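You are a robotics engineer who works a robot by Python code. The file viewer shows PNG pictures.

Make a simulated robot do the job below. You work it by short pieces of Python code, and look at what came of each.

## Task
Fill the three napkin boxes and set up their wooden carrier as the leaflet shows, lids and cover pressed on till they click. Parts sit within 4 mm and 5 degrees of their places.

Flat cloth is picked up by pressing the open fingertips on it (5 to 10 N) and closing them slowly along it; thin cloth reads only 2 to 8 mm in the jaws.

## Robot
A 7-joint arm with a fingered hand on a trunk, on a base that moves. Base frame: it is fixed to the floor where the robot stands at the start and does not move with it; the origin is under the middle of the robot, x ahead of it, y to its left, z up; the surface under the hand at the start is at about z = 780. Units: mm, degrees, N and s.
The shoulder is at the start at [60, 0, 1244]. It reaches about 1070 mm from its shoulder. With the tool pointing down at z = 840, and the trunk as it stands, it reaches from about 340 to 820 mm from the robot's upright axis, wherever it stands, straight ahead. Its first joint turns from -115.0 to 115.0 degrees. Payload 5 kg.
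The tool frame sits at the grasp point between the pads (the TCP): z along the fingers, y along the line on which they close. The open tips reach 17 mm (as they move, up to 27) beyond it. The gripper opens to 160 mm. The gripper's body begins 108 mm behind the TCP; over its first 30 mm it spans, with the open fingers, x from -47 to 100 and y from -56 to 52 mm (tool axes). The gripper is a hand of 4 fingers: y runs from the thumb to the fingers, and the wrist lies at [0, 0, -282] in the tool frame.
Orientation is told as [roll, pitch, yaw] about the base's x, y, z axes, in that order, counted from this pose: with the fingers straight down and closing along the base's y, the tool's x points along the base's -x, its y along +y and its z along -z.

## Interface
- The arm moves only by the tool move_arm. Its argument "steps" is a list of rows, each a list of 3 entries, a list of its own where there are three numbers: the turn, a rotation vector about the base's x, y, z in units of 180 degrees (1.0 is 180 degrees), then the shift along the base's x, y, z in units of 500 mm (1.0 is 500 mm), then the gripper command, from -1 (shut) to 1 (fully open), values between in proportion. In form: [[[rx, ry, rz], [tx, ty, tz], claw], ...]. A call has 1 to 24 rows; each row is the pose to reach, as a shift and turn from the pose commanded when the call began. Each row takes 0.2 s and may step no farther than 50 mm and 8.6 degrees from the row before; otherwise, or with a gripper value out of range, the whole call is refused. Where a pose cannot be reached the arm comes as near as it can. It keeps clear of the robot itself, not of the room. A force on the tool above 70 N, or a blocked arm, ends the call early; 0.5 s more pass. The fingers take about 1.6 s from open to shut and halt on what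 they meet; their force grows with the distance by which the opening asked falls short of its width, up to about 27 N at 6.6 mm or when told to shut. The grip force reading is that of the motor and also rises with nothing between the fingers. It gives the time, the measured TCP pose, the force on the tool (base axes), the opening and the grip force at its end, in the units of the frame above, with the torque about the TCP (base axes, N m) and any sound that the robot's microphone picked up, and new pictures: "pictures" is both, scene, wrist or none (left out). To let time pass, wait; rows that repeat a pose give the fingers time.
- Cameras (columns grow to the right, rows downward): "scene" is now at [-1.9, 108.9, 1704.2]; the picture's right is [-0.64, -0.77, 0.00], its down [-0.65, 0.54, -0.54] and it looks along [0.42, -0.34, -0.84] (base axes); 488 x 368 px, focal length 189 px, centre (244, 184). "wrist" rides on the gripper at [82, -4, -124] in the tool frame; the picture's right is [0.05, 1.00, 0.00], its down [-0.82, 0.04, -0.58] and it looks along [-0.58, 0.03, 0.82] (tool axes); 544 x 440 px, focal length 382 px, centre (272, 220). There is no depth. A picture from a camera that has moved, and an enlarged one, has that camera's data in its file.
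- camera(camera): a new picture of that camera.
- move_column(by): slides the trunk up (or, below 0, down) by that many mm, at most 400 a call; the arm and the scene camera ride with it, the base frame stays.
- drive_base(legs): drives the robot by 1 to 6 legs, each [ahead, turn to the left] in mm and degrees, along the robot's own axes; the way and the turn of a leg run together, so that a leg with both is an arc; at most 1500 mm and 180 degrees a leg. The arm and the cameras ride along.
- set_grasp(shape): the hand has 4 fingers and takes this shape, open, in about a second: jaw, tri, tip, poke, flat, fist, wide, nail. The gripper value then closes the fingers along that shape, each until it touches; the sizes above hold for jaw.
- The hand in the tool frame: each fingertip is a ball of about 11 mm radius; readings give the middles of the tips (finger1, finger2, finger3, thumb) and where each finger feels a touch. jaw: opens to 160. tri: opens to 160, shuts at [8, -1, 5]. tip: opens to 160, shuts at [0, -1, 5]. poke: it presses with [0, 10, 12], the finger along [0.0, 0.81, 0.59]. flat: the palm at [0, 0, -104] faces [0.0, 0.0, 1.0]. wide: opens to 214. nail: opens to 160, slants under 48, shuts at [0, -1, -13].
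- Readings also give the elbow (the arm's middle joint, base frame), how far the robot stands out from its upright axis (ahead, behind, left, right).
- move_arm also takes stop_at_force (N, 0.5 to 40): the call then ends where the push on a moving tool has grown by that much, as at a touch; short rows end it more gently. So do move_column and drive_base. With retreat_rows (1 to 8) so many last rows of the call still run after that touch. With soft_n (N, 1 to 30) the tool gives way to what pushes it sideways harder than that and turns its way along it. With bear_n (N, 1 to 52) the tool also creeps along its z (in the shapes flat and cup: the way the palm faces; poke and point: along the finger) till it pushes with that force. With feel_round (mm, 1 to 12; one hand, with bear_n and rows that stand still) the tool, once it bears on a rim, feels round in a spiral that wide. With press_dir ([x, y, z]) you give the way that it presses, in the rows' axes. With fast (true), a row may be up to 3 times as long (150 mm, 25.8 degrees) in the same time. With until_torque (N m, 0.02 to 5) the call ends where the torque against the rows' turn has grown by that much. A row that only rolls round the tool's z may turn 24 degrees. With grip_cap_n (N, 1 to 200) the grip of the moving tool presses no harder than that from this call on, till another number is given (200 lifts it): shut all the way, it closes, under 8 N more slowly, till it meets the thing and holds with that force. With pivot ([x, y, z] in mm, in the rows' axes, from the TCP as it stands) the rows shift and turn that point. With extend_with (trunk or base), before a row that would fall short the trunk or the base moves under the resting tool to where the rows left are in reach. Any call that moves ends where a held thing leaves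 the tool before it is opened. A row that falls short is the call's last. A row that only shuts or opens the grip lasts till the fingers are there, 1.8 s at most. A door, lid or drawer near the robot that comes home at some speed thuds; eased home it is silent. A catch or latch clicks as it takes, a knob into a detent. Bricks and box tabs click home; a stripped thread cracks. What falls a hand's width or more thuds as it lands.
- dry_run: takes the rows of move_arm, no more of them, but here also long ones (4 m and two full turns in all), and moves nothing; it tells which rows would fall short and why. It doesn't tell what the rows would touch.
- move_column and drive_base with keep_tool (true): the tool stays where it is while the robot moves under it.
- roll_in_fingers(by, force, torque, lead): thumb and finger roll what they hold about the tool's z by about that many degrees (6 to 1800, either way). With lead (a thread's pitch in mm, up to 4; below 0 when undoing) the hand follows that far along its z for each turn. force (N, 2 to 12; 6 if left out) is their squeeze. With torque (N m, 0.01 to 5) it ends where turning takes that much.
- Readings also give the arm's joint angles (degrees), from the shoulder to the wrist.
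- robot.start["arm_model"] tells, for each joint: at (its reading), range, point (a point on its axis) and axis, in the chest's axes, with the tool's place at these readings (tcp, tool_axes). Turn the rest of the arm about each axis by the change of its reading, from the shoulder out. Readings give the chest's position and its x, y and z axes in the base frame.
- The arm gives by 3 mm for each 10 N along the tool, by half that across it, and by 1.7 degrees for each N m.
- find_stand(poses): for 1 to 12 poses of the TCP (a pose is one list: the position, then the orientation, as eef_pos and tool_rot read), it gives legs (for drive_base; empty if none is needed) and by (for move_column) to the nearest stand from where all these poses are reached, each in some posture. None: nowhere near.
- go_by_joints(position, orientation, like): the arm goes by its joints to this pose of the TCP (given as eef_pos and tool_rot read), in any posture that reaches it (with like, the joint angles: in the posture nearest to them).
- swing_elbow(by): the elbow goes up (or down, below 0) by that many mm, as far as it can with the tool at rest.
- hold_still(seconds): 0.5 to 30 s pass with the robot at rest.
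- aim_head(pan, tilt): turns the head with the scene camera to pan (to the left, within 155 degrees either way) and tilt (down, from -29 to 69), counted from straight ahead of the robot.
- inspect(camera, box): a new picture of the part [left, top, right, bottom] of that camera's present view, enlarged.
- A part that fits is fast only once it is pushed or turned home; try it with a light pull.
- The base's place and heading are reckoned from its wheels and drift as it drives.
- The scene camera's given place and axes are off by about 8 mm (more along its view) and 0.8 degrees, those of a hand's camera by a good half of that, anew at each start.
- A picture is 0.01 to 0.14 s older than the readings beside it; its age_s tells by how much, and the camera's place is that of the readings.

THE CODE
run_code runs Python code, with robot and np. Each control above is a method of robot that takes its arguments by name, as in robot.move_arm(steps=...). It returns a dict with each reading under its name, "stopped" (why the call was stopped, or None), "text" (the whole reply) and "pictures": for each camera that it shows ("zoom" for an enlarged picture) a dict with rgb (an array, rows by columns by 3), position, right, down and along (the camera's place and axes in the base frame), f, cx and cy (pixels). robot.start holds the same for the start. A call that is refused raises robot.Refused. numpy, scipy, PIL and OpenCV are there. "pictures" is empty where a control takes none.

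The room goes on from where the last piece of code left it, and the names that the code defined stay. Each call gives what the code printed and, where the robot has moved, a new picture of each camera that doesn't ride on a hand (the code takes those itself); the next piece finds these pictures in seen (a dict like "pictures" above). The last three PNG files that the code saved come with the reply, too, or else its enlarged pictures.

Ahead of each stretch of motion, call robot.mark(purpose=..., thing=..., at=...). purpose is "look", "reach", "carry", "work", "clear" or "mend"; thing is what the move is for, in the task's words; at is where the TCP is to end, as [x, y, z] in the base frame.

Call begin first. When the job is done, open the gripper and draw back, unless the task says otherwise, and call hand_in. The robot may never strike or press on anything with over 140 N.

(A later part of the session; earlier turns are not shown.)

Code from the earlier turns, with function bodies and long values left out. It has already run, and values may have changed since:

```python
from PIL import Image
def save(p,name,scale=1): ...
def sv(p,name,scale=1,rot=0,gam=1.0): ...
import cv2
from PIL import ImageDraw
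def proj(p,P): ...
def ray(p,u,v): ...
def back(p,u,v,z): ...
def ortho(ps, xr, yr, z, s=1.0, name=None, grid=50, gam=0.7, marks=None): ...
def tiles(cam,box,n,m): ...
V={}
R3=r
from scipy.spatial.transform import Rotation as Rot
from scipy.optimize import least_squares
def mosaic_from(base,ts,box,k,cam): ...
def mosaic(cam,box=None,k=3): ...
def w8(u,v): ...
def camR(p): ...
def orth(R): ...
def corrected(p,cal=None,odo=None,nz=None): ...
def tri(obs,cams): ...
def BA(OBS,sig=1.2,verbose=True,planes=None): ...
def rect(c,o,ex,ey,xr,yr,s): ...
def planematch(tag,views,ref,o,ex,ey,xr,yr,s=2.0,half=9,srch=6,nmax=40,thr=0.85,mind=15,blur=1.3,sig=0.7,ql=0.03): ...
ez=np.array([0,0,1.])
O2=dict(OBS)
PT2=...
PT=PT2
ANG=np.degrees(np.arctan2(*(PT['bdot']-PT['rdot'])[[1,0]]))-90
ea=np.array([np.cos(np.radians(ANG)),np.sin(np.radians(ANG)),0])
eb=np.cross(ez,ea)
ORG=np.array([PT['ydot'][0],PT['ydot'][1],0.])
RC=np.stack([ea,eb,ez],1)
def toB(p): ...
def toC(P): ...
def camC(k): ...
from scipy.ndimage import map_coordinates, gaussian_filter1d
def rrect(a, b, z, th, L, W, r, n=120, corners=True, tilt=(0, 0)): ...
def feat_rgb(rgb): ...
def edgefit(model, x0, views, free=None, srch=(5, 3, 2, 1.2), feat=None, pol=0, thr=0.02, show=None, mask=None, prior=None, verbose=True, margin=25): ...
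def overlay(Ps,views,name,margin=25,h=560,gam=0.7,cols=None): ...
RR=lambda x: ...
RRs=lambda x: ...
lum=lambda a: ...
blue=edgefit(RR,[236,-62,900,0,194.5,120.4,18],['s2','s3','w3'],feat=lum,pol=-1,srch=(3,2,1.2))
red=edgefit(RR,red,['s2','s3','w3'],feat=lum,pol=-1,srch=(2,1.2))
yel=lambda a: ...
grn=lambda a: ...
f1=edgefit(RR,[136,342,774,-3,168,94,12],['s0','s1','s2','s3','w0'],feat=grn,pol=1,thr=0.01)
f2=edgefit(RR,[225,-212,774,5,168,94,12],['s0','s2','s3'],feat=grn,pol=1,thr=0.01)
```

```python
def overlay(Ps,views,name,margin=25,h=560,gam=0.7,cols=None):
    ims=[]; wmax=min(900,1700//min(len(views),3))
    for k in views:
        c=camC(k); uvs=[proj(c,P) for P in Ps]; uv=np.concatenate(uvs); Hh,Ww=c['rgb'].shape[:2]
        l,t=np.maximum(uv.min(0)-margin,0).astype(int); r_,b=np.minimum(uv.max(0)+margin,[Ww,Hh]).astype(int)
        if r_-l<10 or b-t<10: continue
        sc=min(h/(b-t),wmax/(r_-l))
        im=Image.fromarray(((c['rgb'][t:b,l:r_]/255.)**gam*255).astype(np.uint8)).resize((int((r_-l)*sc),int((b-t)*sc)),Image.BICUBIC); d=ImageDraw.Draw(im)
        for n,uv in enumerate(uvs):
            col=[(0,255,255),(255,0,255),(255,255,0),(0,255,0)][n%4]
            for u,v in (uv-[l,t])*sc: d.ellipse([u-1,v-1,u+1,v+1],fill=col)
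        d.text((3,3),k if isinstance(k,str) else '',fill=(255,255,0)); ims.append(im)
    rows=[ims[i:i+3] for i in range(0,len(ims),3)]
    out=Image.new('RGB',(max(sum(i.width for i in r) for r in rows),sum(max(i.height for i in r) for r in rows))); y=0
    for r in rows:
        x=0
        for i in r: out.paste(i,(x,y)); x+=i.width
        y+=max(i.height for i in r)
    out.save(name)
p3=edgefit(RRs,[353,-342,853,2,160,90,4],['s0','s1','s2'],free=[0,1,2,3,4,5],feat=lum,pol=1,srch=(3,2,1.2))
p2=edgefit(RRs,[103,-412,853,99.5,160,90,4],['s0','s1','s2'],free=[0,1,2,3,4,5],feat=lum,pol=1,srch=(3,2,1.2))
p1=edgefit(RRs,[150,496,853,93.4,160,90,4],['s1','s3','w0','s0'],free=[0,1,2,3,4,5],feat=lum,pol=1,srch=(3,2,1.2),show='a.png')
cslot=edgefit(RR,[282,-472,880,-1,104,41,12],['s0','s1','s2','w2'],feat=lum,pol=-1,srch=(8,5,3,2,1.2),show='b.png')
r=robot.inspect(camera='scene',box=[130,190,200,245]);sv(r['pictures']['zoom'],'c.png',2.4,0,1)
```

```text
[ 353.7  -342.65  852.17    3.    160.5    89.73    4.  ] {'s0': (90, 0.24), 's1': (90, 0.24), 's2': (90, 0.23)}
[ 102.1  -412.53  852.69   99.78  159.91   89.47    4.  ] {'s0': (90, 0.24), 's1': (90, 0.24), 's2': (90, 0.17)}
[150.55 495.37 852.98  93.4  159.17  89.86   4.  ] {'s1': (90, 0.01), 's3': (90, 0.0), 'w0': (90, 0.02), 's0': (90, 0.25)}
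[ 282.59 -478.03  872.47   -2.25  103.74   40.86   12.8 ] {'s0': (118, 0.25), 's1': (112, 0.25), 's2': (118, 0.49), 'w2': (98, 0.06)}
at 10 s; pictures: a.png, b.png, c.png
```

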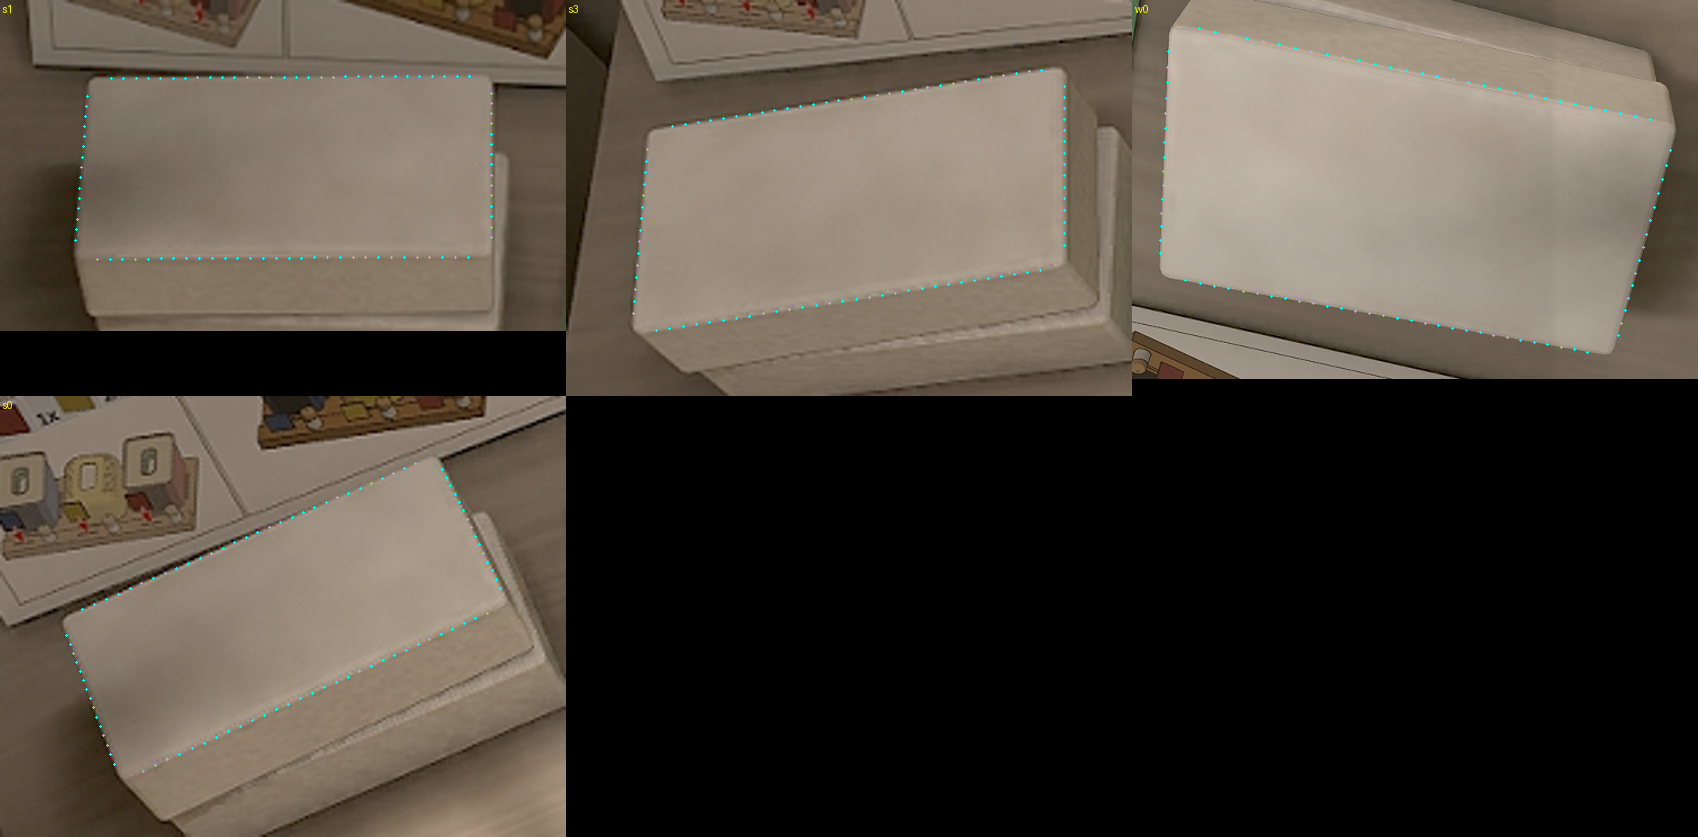

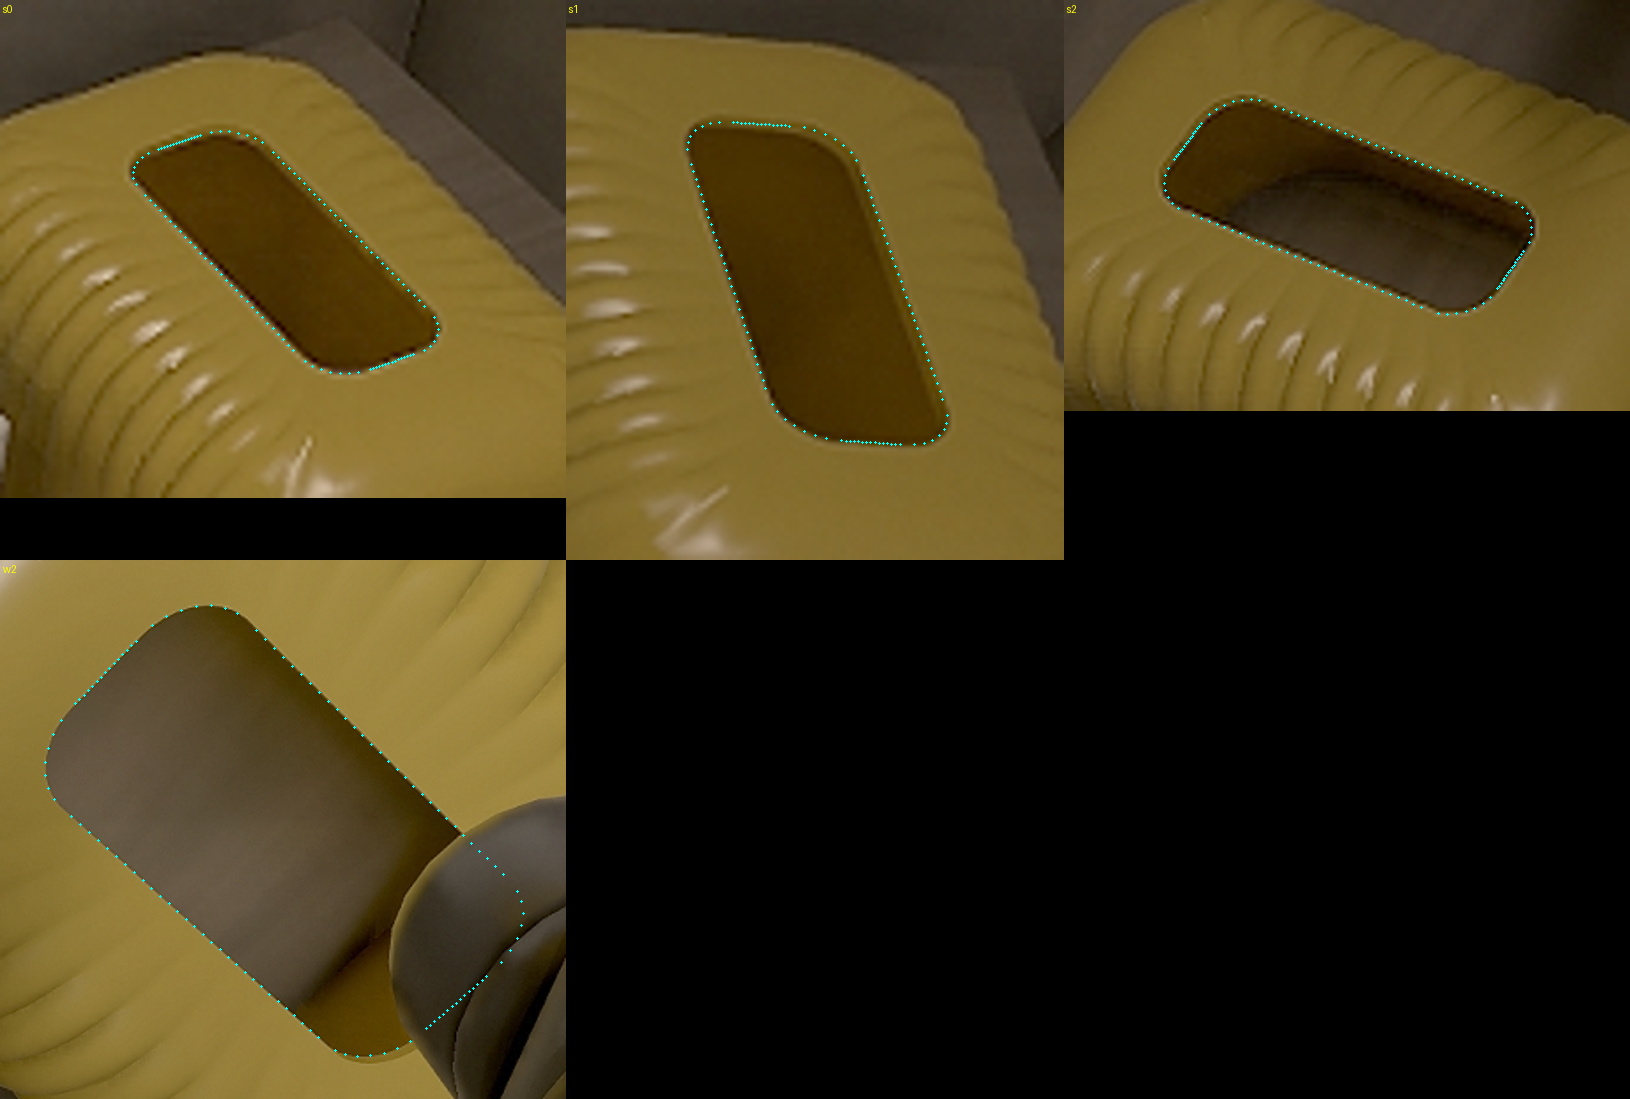

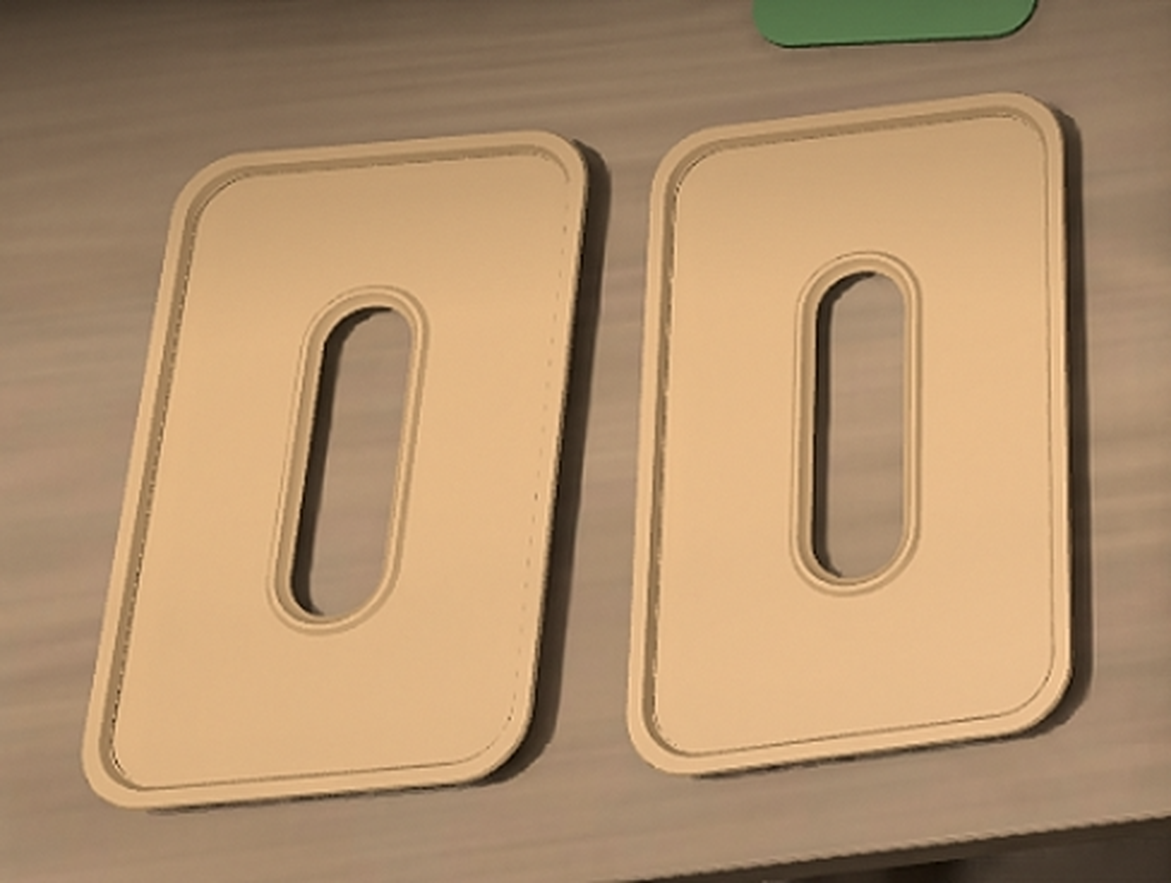

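```python
R0=np.diag([-1.,1,-1])
def ori(yaw=0,tilt=0,roll=0):
    # carrier-frame orientation: tilt>0 points the fingers away from the camera side (outward), then yaw about z
    return (Rot.from_euler('z',yaw,degrees=True)*Rot.from_euler('y',-tilt,degrees=True)*Rot.from_euler('x',roll,degrees=True)).as_matrix()@R0
def readpose(r):
    return toC(r['eef_pos']), RC.T@Rot.from_euler('xyz',r['tool_rot'],degrees=True).as_matrix()@R0
ST={'p':readpose(R3)[0],'R':readpose(R3)[1],'w':160.,'wmax':160.}
LOG=[]
def ang(Ra,Rb): return np.degrees(np.linalg.norm(Rot.from_matrix(Rb@Ra.T).as_rotvec()))
def plan(wps,v=46,vr=8.0,acc=0.4,endv=0.25,blend=60):
    # wps: (pos, R or None, opening or None[, blend])
    P=[ST['p']];Rs=[ST['R']];Wd=[ST['w']];B=[0]
    for w in wps:
        P.append(np.array(w[0],float)); Rs.append(Rs[-1] if len(w)<2 or w[1] is None else w[1]); Wd.append(Wd[-1] if len(w)<3 or w[2] is None else w[2]); B.append(w[3] if len(w)>3 else blend)
    X=np.array([np.r_[p,np.degrees(Rot.from_matrix(R@Rs[0].T).as_rotvec()),w] for p,R,w in zip(P,Rs,Wd)])
    def ln(d): return np.maximum(np.linalg.norm(d[...,:3],axis=-1),np.linalg.norm(d[...,3:6],axis=-1)*v/vr)
    pts=[X[0]]
    def line(a,b):
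        for t in np.linspace(0,1,40)[1:]: pts.append(a+(b-a)*t)
    cur=X[0]
    for i in range(1,len(X)):
        if i==len(X)-1 or B[i]<=0: line(cur,X[i]); cur=X[i]; continue
        l0=ln(X[i]-X[i-1]); l1=ln(X[i+1]-X[i])
        d0=min(B[i],l0*(0.5 if i>1 else 0.8)); d1=min(B[i],l1*(0.5 if i<len(X)-2 else 0.8))
        a=X[i]+(X[i-1]-X[i])*d0/max(l0,1e-6); b=X[i]+(X[i+1]-X[i])*d1/max(l1,1e-6)
        line(cur,a)
        for t in np.linspace(0,1,40)[1:]: pts.append((1-t)**2*a+2*t*(1-t)*X[i]+t*t*b)
        cur=b
    pts=np.array(pts); s=np.r_[0,np.cumsum(ln(np.diff(pts,axis=0))+1e-9)]; L=s[-1]
    n=1
    while True:
        i=np.arange(n); prof=np.minimum(1,np.minimum(acc*(i+1),endv+acc*(n-1-i)))
        if prof.sum()*v>=L: break
        n+=1
    ss=np.cumsum(prof)/prof.sum()*L
    Y=np.stack([np.interp(ss,s,pts[:,j]) for j in range(7)],1); Y[-1]=X[-1]
    return [(y[:3],Rot.from_rotvec(np.radians(y[3:6])).as_matrix()@Rs[0],y[6]) for y in Y]
def torows(poses):
    rows=[]
    for p,R,w in poses:
        rv=RC@Rot.from_matrix(R@ST['R'].T).as_rotvec()/np.pi
        rows.append([rv.tolist(),(RC@(p-ST['p'])/500).tolist(),float(np.clip(2*w/ST['wmax']-1,-1,1))])
    return rows
def brief(r):
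    p,R=readpose(r); e=np.degrees(Rot.from_matrix(R@ST['R'].T).as_rotvec())
    print('t',r['t'],'at',p.round(1),'-cmd',(p-ST['p']).round(1),'rot',e.round(2),'F',(np.array(r['ft_force'])@RC).round(1),'M',(np.array(r['moment'])@RC).round(2),'w',r['grip_width'],'gf',r['gripper_force'],'| stopped:',r['stopped'])
    skip=('t:','eef_pos','tool_rot','ft_force','moment','grip_width','gripper_force','shape','robot x','stands out','chest axes','head pan','chest position')
    print('   '+' | '.join(l for l in r['text'].split('\n') if not l.startswith(skip)))
def run(poses,quiet=False,**kw):
    global LAST
    assert len(poses)<=24,len(poses)
    r=robot.move_arm(steps=torows(poses),**kw)
    if r['stopped'] or kw.get('bear_n') or kw.get('soft_n'):
        ST['p'],Rr=readpose(r); ST['w']=poses[-1][2]
        ST['R']=poses[-1][1] if ang(poses[-1][1],Rr)<0.8 else Rr
    else: ST['p'],ST['R'],ST['w']=poses[-1]
    LOG.append((ST['p'].copy(),ST['R'].copy(),{k:v for k,v in r.items() if k!='pictures'})); LAST=r
    if not quiet: brief(r)
    return r
def go(wps,pk={},**kw):
    ps=plan(wps,**pk); print('rows',len(ps))
    return run(ps,**kw)
def dry(wps,**pk):
    ps=plan(wps,**pk); n=len(ps)
    if n>24: ps=[ps[int(i)] for i in np.linspace(0,n-1,24)]
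    print(n,'rows:',robot.dry_run(steps=torows(ps))['text'])
def grip(w,n=1,**kw): return run([(ST['p'],ST['R'],w)]*n,**kw)
def mark(purpose,thing,p): robot.mark(purpose=purpose,thing=thing,at=[float(x) for x in toB(p).round(0)])
def snap(name,cam='wrist',box=None,k=None):
    V[name]=mosaic(cam,box,k or (3 if cam=='wrist' else 5)); V[name]['stand']=3
    V[name]['cmd']=(ST['p'].copy(),ST['R'].copy()); V[name]['read']=LAST
    return V[name]
LAST=R3
print(ST, toB([245.7,105.8,885]))
dry([([245.7,105.8,960],ori(0),142),([245.7,105.8,888],)])
dry([([245.7,105.8,1050],ori(0),142),([0,-165,1000],),([0,-165,900],)])
ortho(camC('s2'),(-180,130),(-260,260),788,3,'a.png',grid=20)
```

```text
{'p': array([ 254.29,  105.21, 1114.8 ]), 'R': array([[-1.  , -0.03, -0.  ],
       [-0.03,  1.  , -0.  ],
       [ 0.  ,  0.  , -1.  ]]), 'w': 160.0, 'wmax': 160.0} [ 766.43 -281.7   885.  ]
7 rows: every row is in reach
fingertips at the last pose, as now bent (base frame): [[756.0, -188.0, 881.0], [785.0, -194.0, 881.0], [815.0, -201.0, 882.0], [746.0, -372.0, 883.0]]
13 rows: every row is in reach
fingertips at the last pose, as now bent (base frame): [[458.0, -400.0, 893.0], [488.0, -406.0, 893.0], [517.0, -413.0, 894.0], [449.0, -584.0, 895.0]]
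at 10 s; pictures: scene, a.png
```

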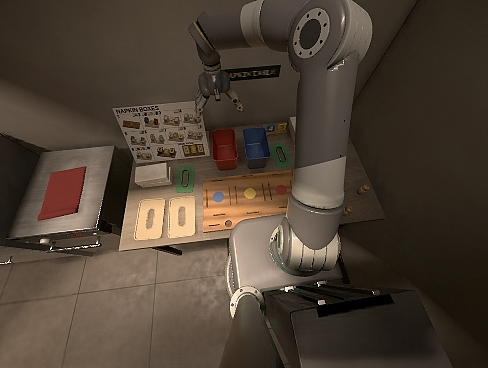

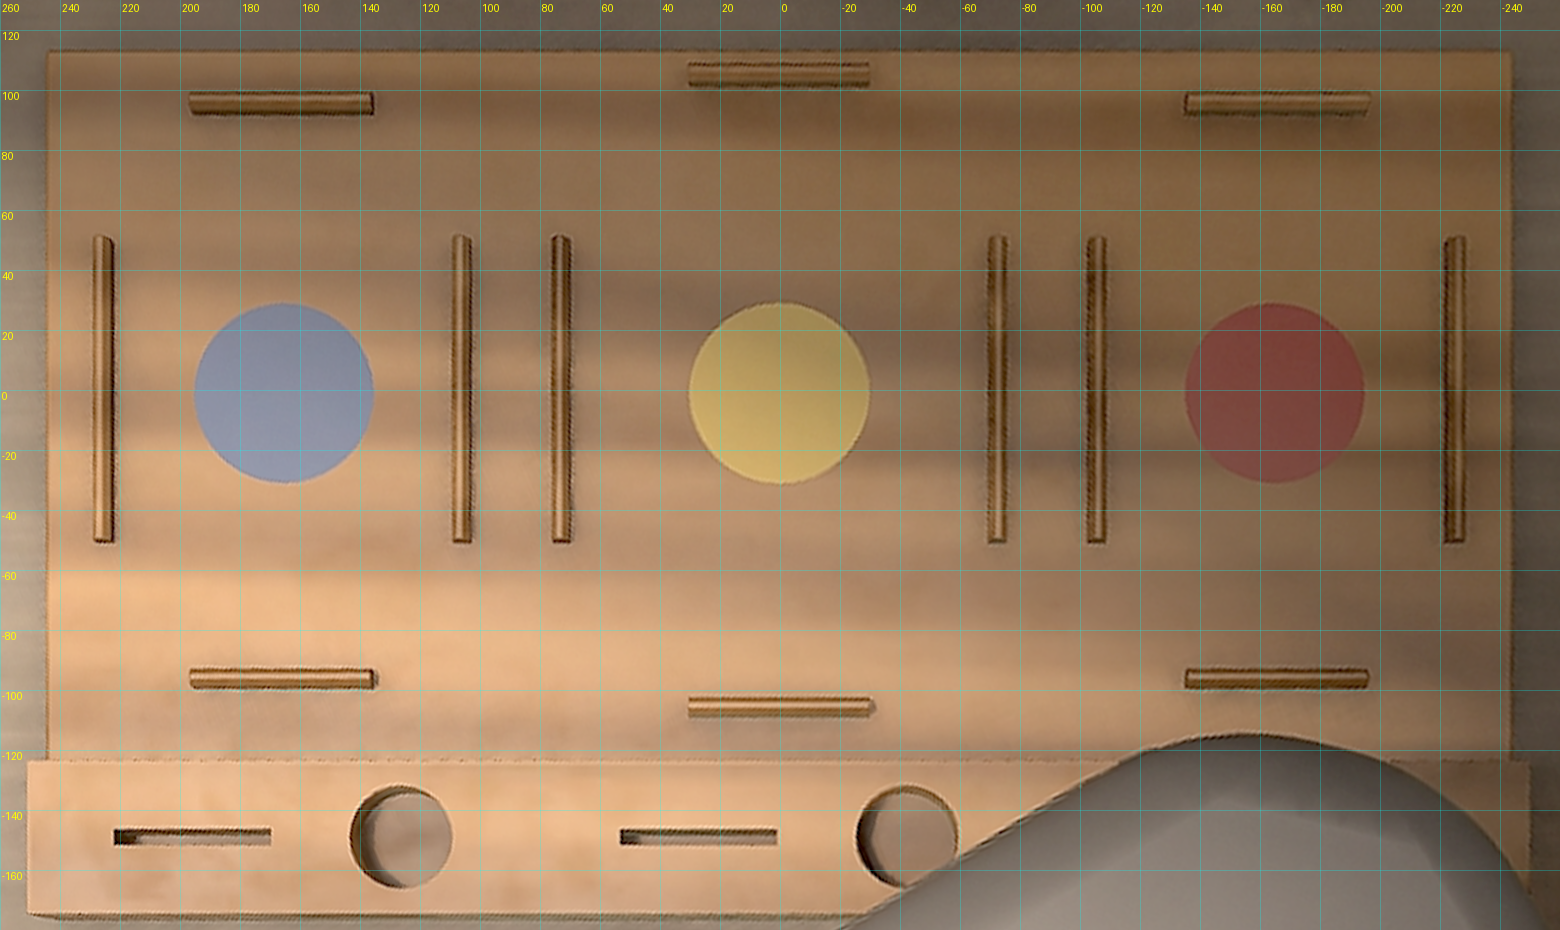

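```python
mark('reach','red box',[245.7,105.8,890])
r=go([([245.7,106.8,945],ori(0),142)])
snap('w4'); snap('s4','scene',[130,60,320,250])
sv(V['w4'],'a.png',0.8,0,0.8); sv(V['s4'],'b.png',1.2,0,0.7)
x=edgefit(RR,red,['w4'],free=[0,1,2,3],feat=lum,pol=-1,srch=(4,2,1.2),show='c.png')
```

```text
rows 6
t 11.6 at [245.9 106.  943.9] -cmd [ 0.2 -0.8 -1.1] rot [ 0.1   0.1  -0.41] F [-0.3  0.   0. ] M [ 0.   -0.02 -0.01] w 144.8 gf 0.1 | stopped: None
   fingertips: [[30.0, 80.8, 7.6], [0.2, 81.3, 7.1], [-29.7, 81.1, 7.2], [-0.3, -80.0, 5.5]] | joint angles: [9.3, 51.8, 36.8, 91.7, -53.5, 57.9, -61.1] | elbow: [482.8, -431.7, 1455.7] | joints allow a turn about the tool's z of: [330.0, -110.0] | trunk travel left (down, up): [-853.0, 137.0]
[758.09  -7.83 518.48  69.36 194.49 120.44  18.17] {}
at 12 s; pictures: scene, a.png, b.png, c.png
```

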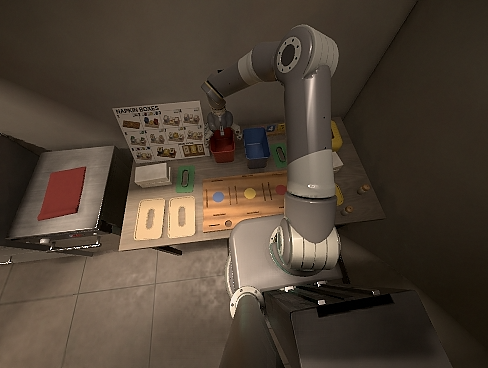

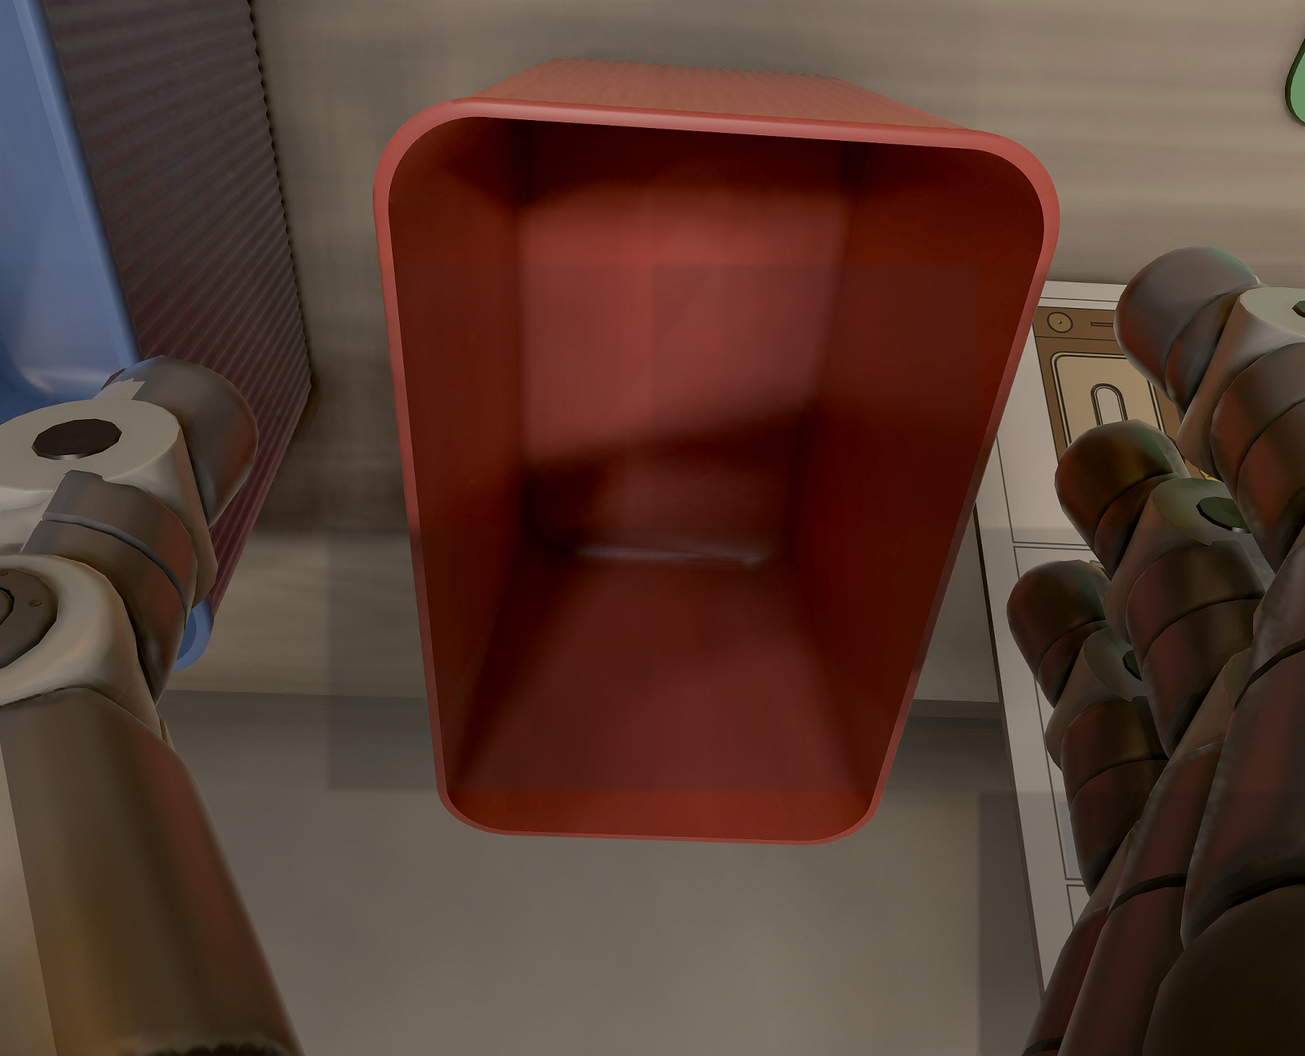

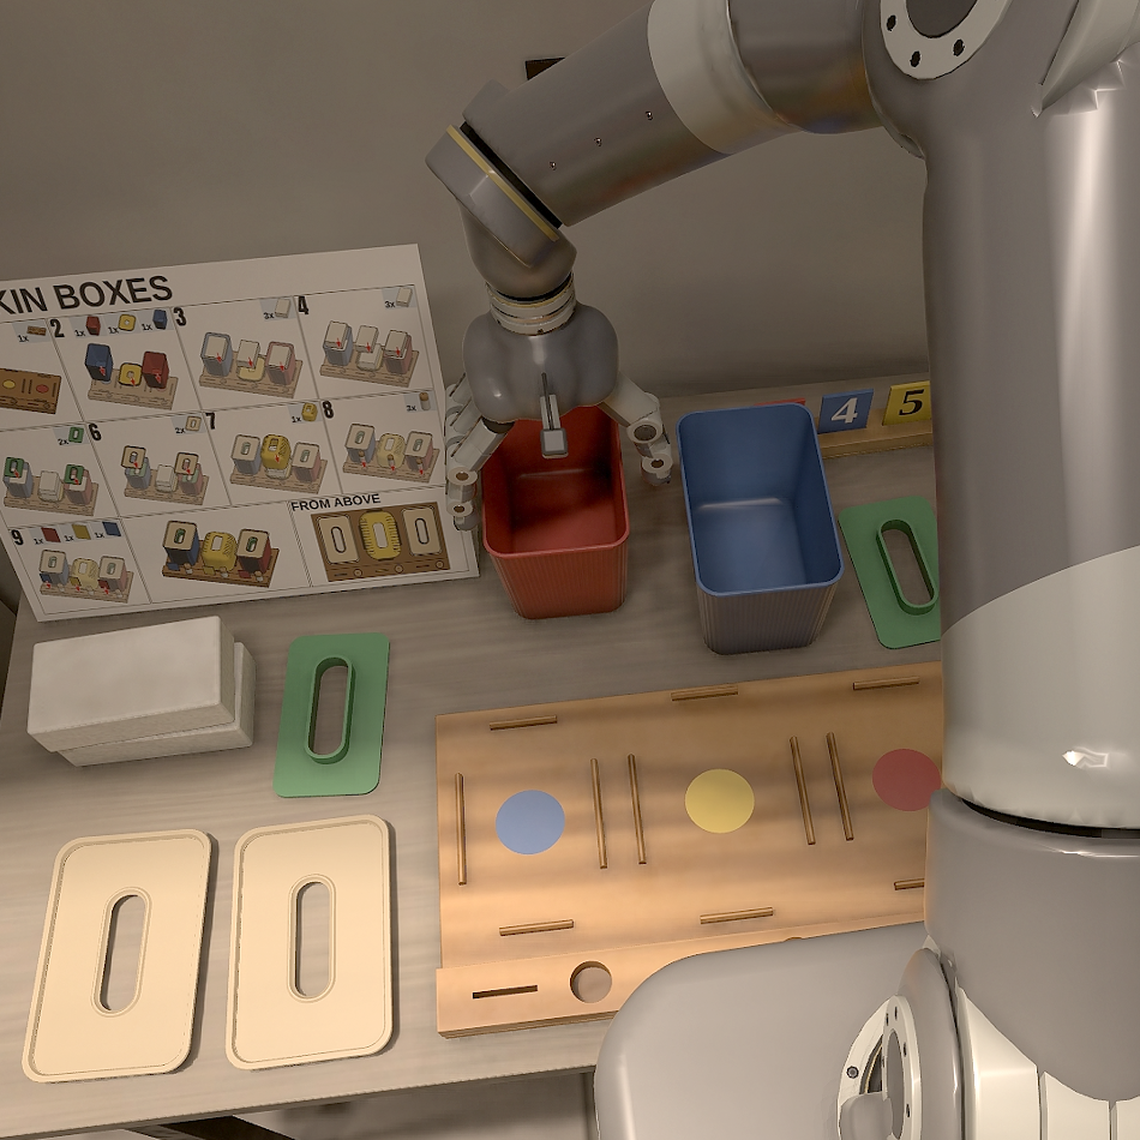

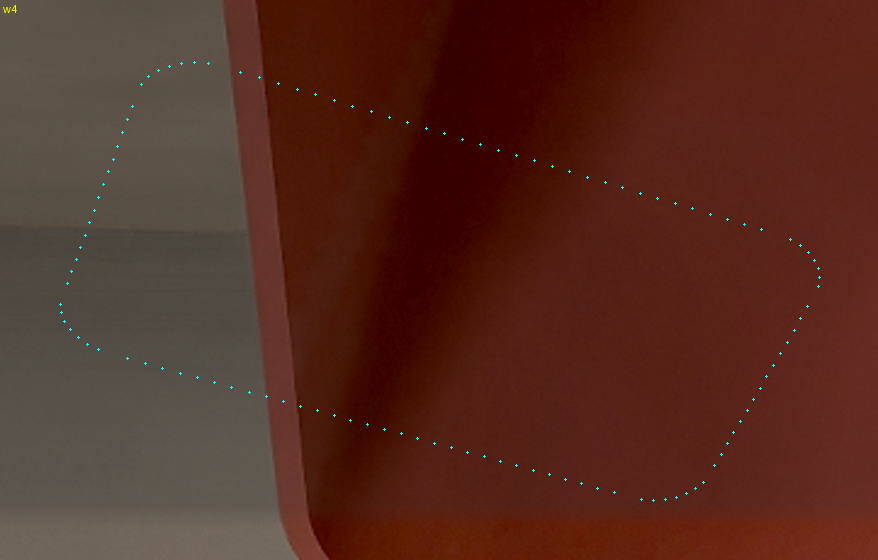

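```python
overlay([RR(red)[0]],['w4','s4'],'a.png',margin=60,h=800)
c=camC('w4'); print(c['position'],V['w4']['base']['age_s'],V['w4']['position'],V['w4']['along'])
p,R=readpose(LAST); print((toC(V['w4']['position'])-p)@R, (V['w4']['along']@RC)@R)
p,R=readpose(R3); print((toC(V['w3']['position'])-p)@R, (V['w3']['along']@RC)@R)
```

```text
[ 164.55   98.94 1068.55] 0.033 [ 686.1 -269.6 1069. ] [ 0.57 -0.1  -0.82]
[  81.48   -5.8  -124.97] [-0.58  0.03  0.82]
[  80.53   -4.   -124.26] [-0.58  0.03  0.82]
at 12 s; pictures: a.png
```

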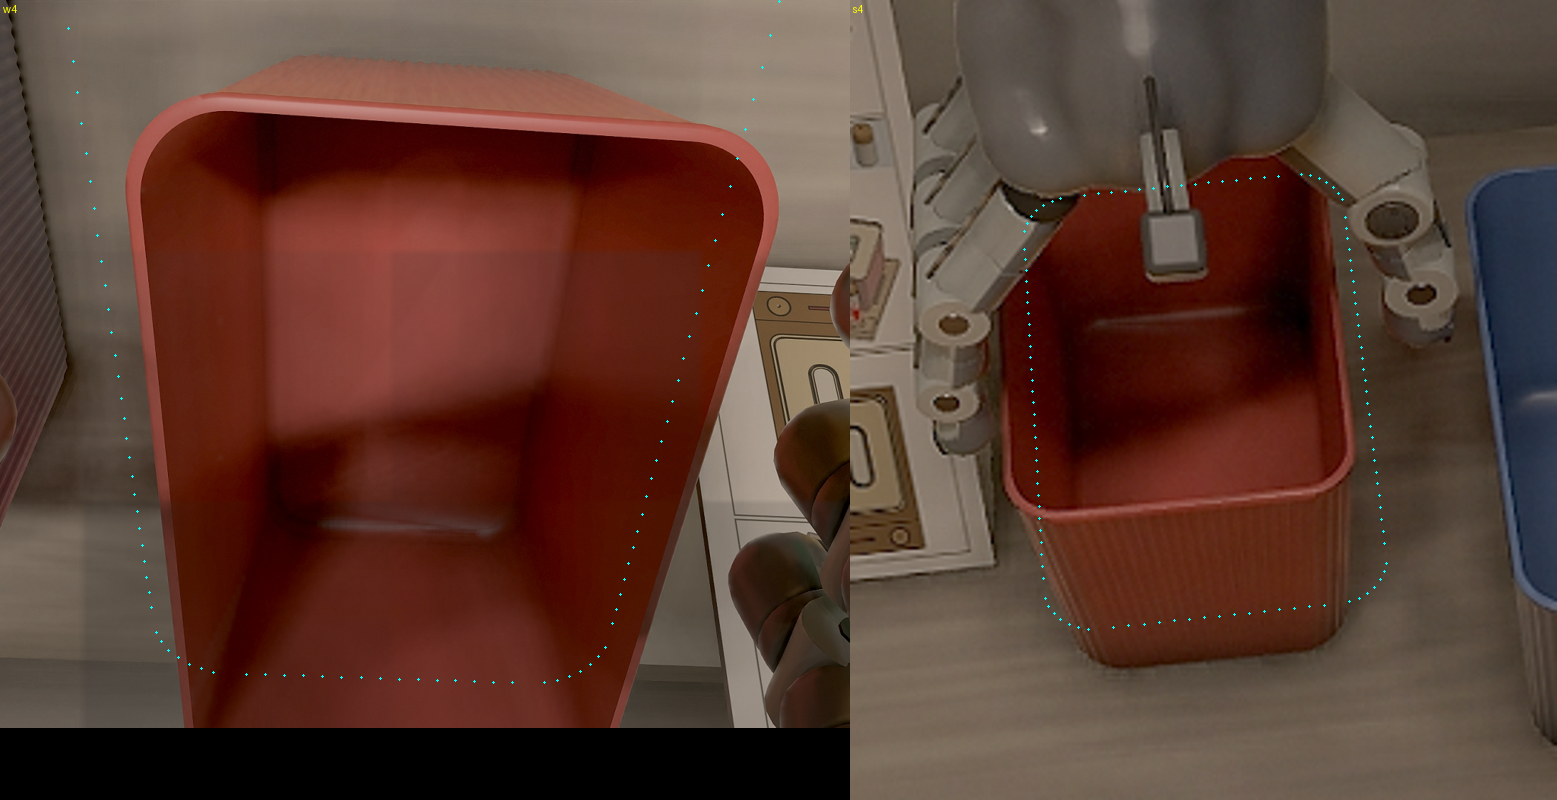

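```python
c=camC('w4')
cs=[back(c,u/0.8,v/0.8,900) for u,v in [(700,128),(660,836),(412,480),(975,480)]]
print(np.array(cs))
x0=red.copy(); x0[0]=(cs[0][0]+cs[1][0])/2; x0[1]=(cs[2][1]+cs[3][1])/2
red_w=edgefit(RR,x0,['w4'],free=[0,1,2,3],feat=lum,pol=-1,srch=(4,2,1.2))
red_s=edgefit(RR,x0,['s4'],free=[0,1,3],feat=lum,pol=-1,srch=(3,2,1.2))
overlay([RR(red_w)[0]],['w4','s4'],'a.png',margin=60,h=800)
snap('s4','scene',[100,100,420,250])
ortho(camC('s4'),(-220,500),(-660,660),772,1.2,'b.png',marks=[RR(z)[0][[i]] for z in (f1,f2) for i in range(0,118,2)])
print(edgefit(RR,blue,['s4'],free=[0,1,3],feat=lum,pol=-1,srch=(3,2,1.2)))
```

```text
[[198.68 109.63 900.  ]
 [393.75 113.68 900.  ]
 [272.92  53.15 900.  ]
 [267.   175.09 900.  ]]
[296.54 113.79 899.88  -0.63 194.49 120.44  18.17] {'w4': (118, 0.24)}
[296.19 114.4  899.85  -0.34 194.49 120.44  18.17] {'s4': (60, 0.13)}
[235.01 -61.98 899.99  -0.38 194.16 120.59  18.21] {'s4': (118, 0.24)}
[235.01 -61.98 899.99  -0.38 194.16 120.59  18.21]
at 12 s; pictures: a.png, b.png
```

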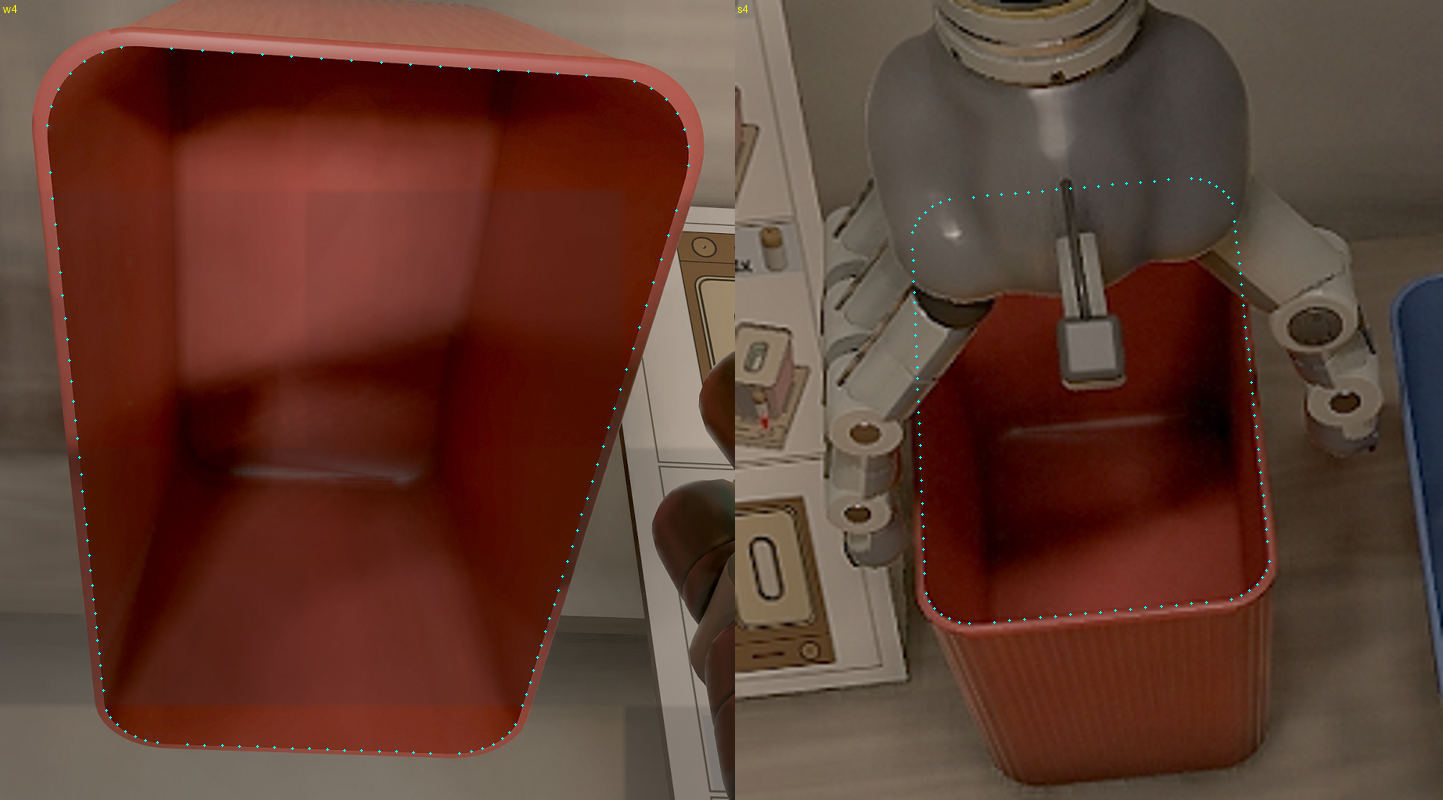

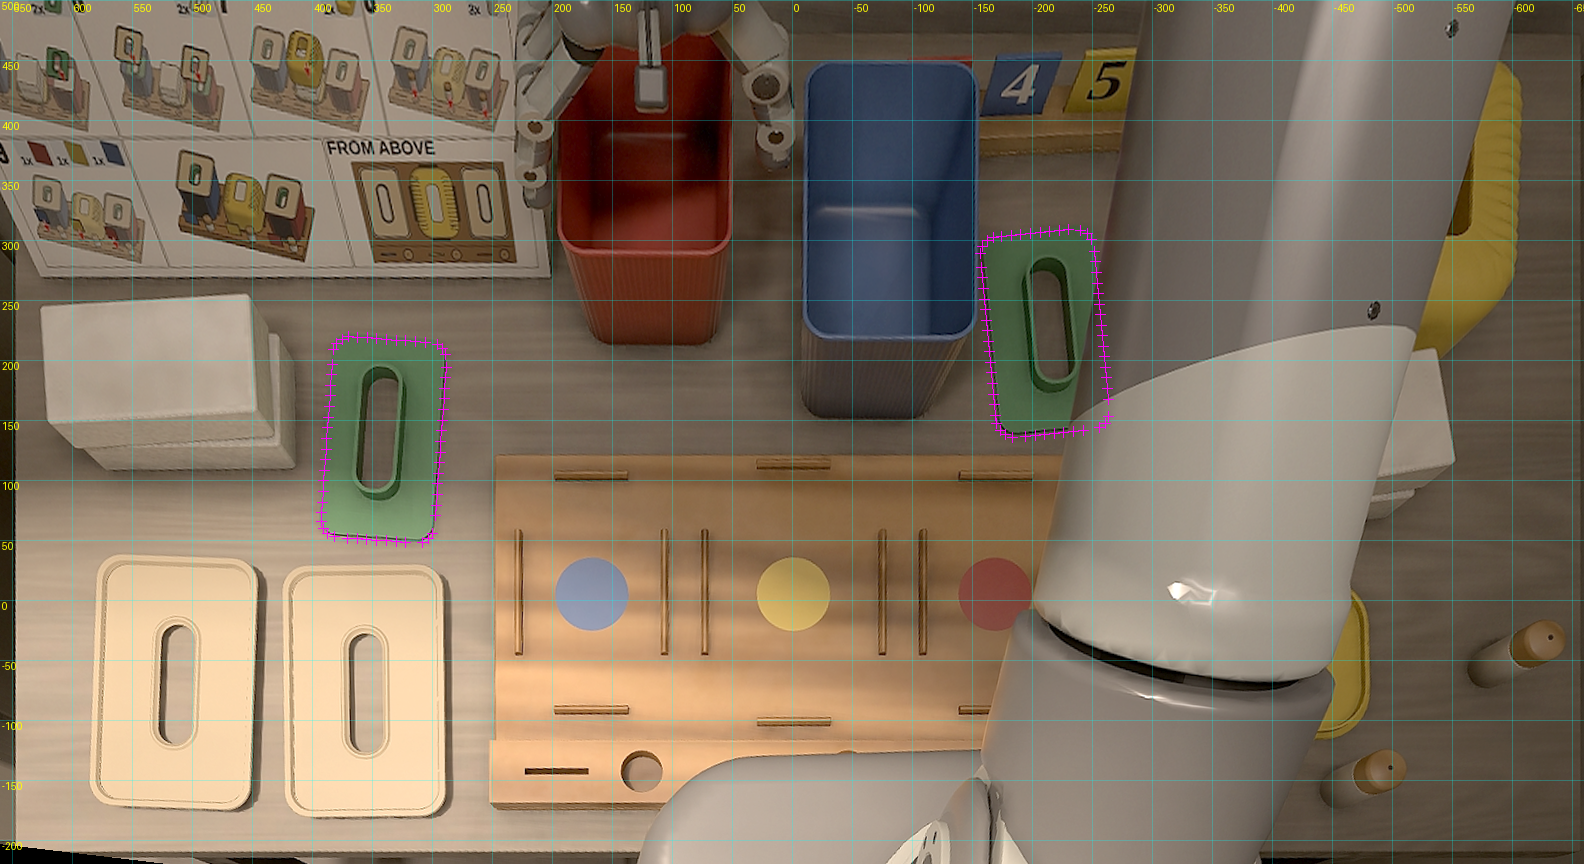

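```python
red=red_w.copy()
mark('reach','red box',[280,113.6,890])
r=go([([280,113.6,935],ori(-0.3),142,25),([280,113.6,890],)],pk=dict(v=30))
r=grip(0,grip_cap_n=16)
snap('w5')
x=edgefit(RR,red,['w5'],free=[0,1,2,3],feat=lum,pol=-1,srch=(4,2,1.2),show='a.png')
sv(V['w5'],'b.png',0.7,0,0.8)
```

```text
rows 5
t 13.0 at [279.3 113.7 889.7] -cmd [-0.7  0.1 -0.3] rot [ 0.1  -0.    0.19] F [-0.2  1.   1.6] M [ 0.02 -0.04  0.08] w 139.2 gf 0.1 | stopped: None
   fingertips: [[30.0, 80.6, 5.5], [0.1, 80.5, 5.7], [-30.3, 81.8, 5.7], [0.0, -83.3, 3.9]] | touch: [-, -, [-36.7, 88.8, 16.4], -] | joint angles: [5.8, 60.4, 33.6, 82.7, -54.9, 57.1, -62.4] | elbow: [513.4, -423.7, 1406.4] | joints allow a turn about the tool's z of: [320.0, -110.0] | trunk travel left (down, up): [-853.0, 137.0]
t 14.5 at [279.4 113.5 889.7] -cmd [-0.6 -0.1 -0.3] rot [ 0.   -0.    0.09] F [ 0.6 -0.1  0.5] M [ 0.   -0.02  0.01] w 117.9 gf 16.3 | stopped: None
   mean force: [-0.16, 0.22, 0.34] | fingertips: [[30.3, 67.4, 6.9], [0.4, 68.3, 6.0], [-30.3, 69.3, 6.2], [0.3, -74.8, 4.1]] | touch: [[27.4, 58.1, 4.9], [0.5, 58.7, 5.8], [-31.2, 59.5, 4.4], [-0.4, -65.5, -15.1]] | joint angles: [5.7, 60.4, 33.6, 82.7, -54.9, 57.1, -62.3] | elbow: [513.4, -423.7, 1406.4] | joints allow a turn about the tool's z of: [320.0, -110.0] | trunk travel left (down, up): [-853.0, 137.0]
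[301.64 112.03 903.28   1.25 194.49 120.44  18.17] {'w5': (57, 0.39)}
at 15 s; pictures: scene, a.png, b.png
```

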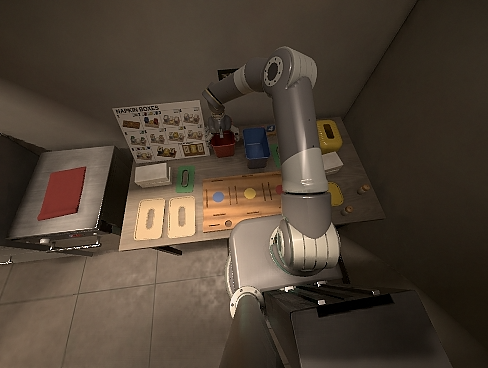

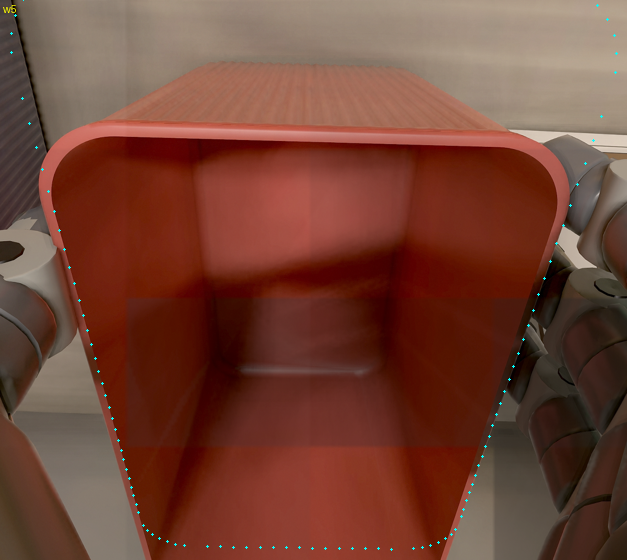

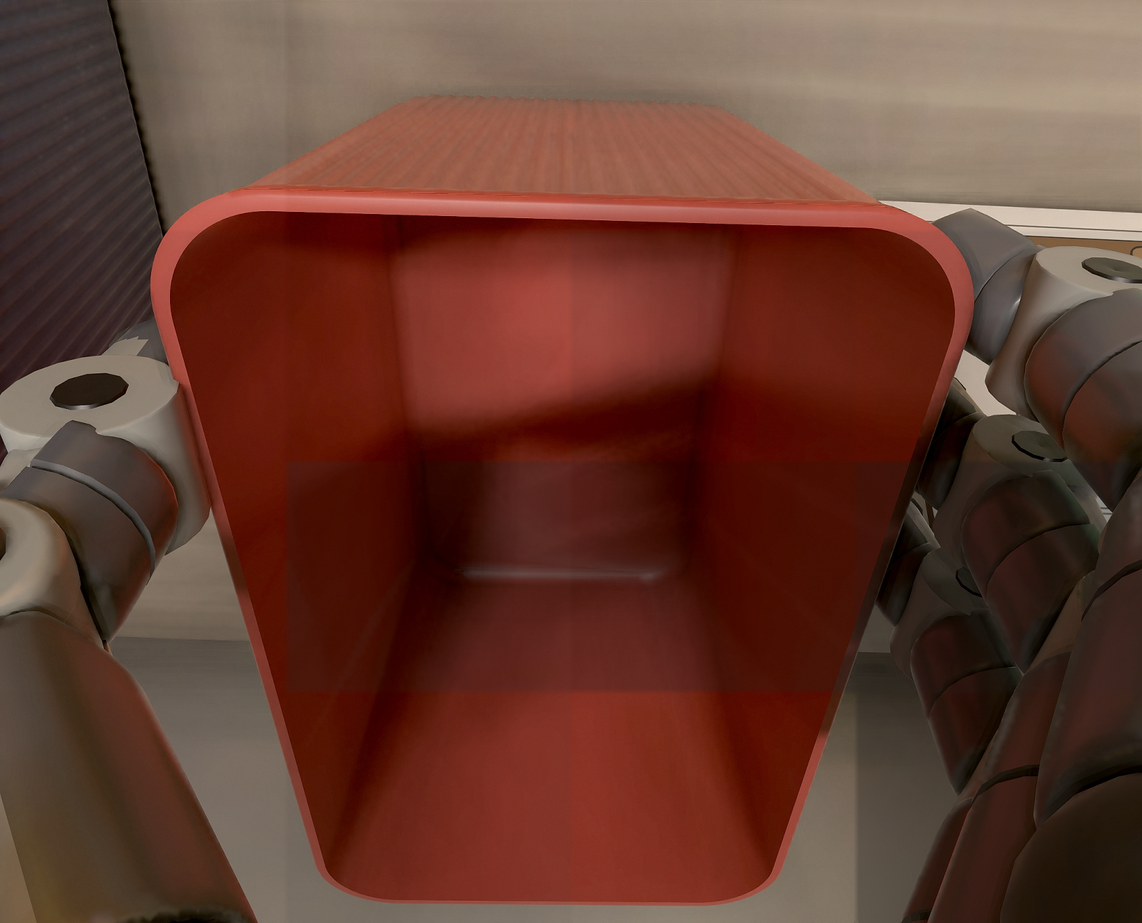

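```python
c=camC('w5')
cs=[back(c,u/0.7,v/0.7,900) for u,v in [(570,218),(560,902),(228,500),(908,500)]]
print(np.array(cs))
x0=red.copy(); x0[0]=(cs[0][0]+cs[1][0])/2; x0[1]=(cs[2][1]+cs[3][1])/2
RT=lambda x: rrect(*x[:7],tilt=x[7:9])
red_w=edgefit(RT,np.r_[x0,0,0],['w5'],free=[0,1,2,3,7,8],feat=lum,pol=-1,srch=(4,2,1.2))
snap('s5','scene',[100,90,340,250])
overlay([RT(red_w)[0]],['w5','s5'],'a.png',margin=100,h=800)
sv(V['s5'],'b.png',1.3,0,0.7)
a=ortho(camC('s4'),(200,480),(190,660),772,2); b=ortho(camC('s5'),(200,480),(190,660),772,2)
g=lambda im: np.float32(im.mean(2))
print(cv2.phaseCorrelate(g(a)[100:400,100:700],g(b)[100:400,100:700]))
```

```text
[[235.79 109.61 900.  ]
 [432.92 117.02 900.  ]
 [290.13  50.8  900.  ]
 [283.97 173.26 900.  ]]
[332.91 111.74 901.27   1.29 194.49 120.44  18.17  -0.18  -0.14] {'w5': (107, 0.03)}
((0.3955799645486877, -5.706096234700141), 0.5943061184353299)
at 15 s; pictures: a.png, b.png
```

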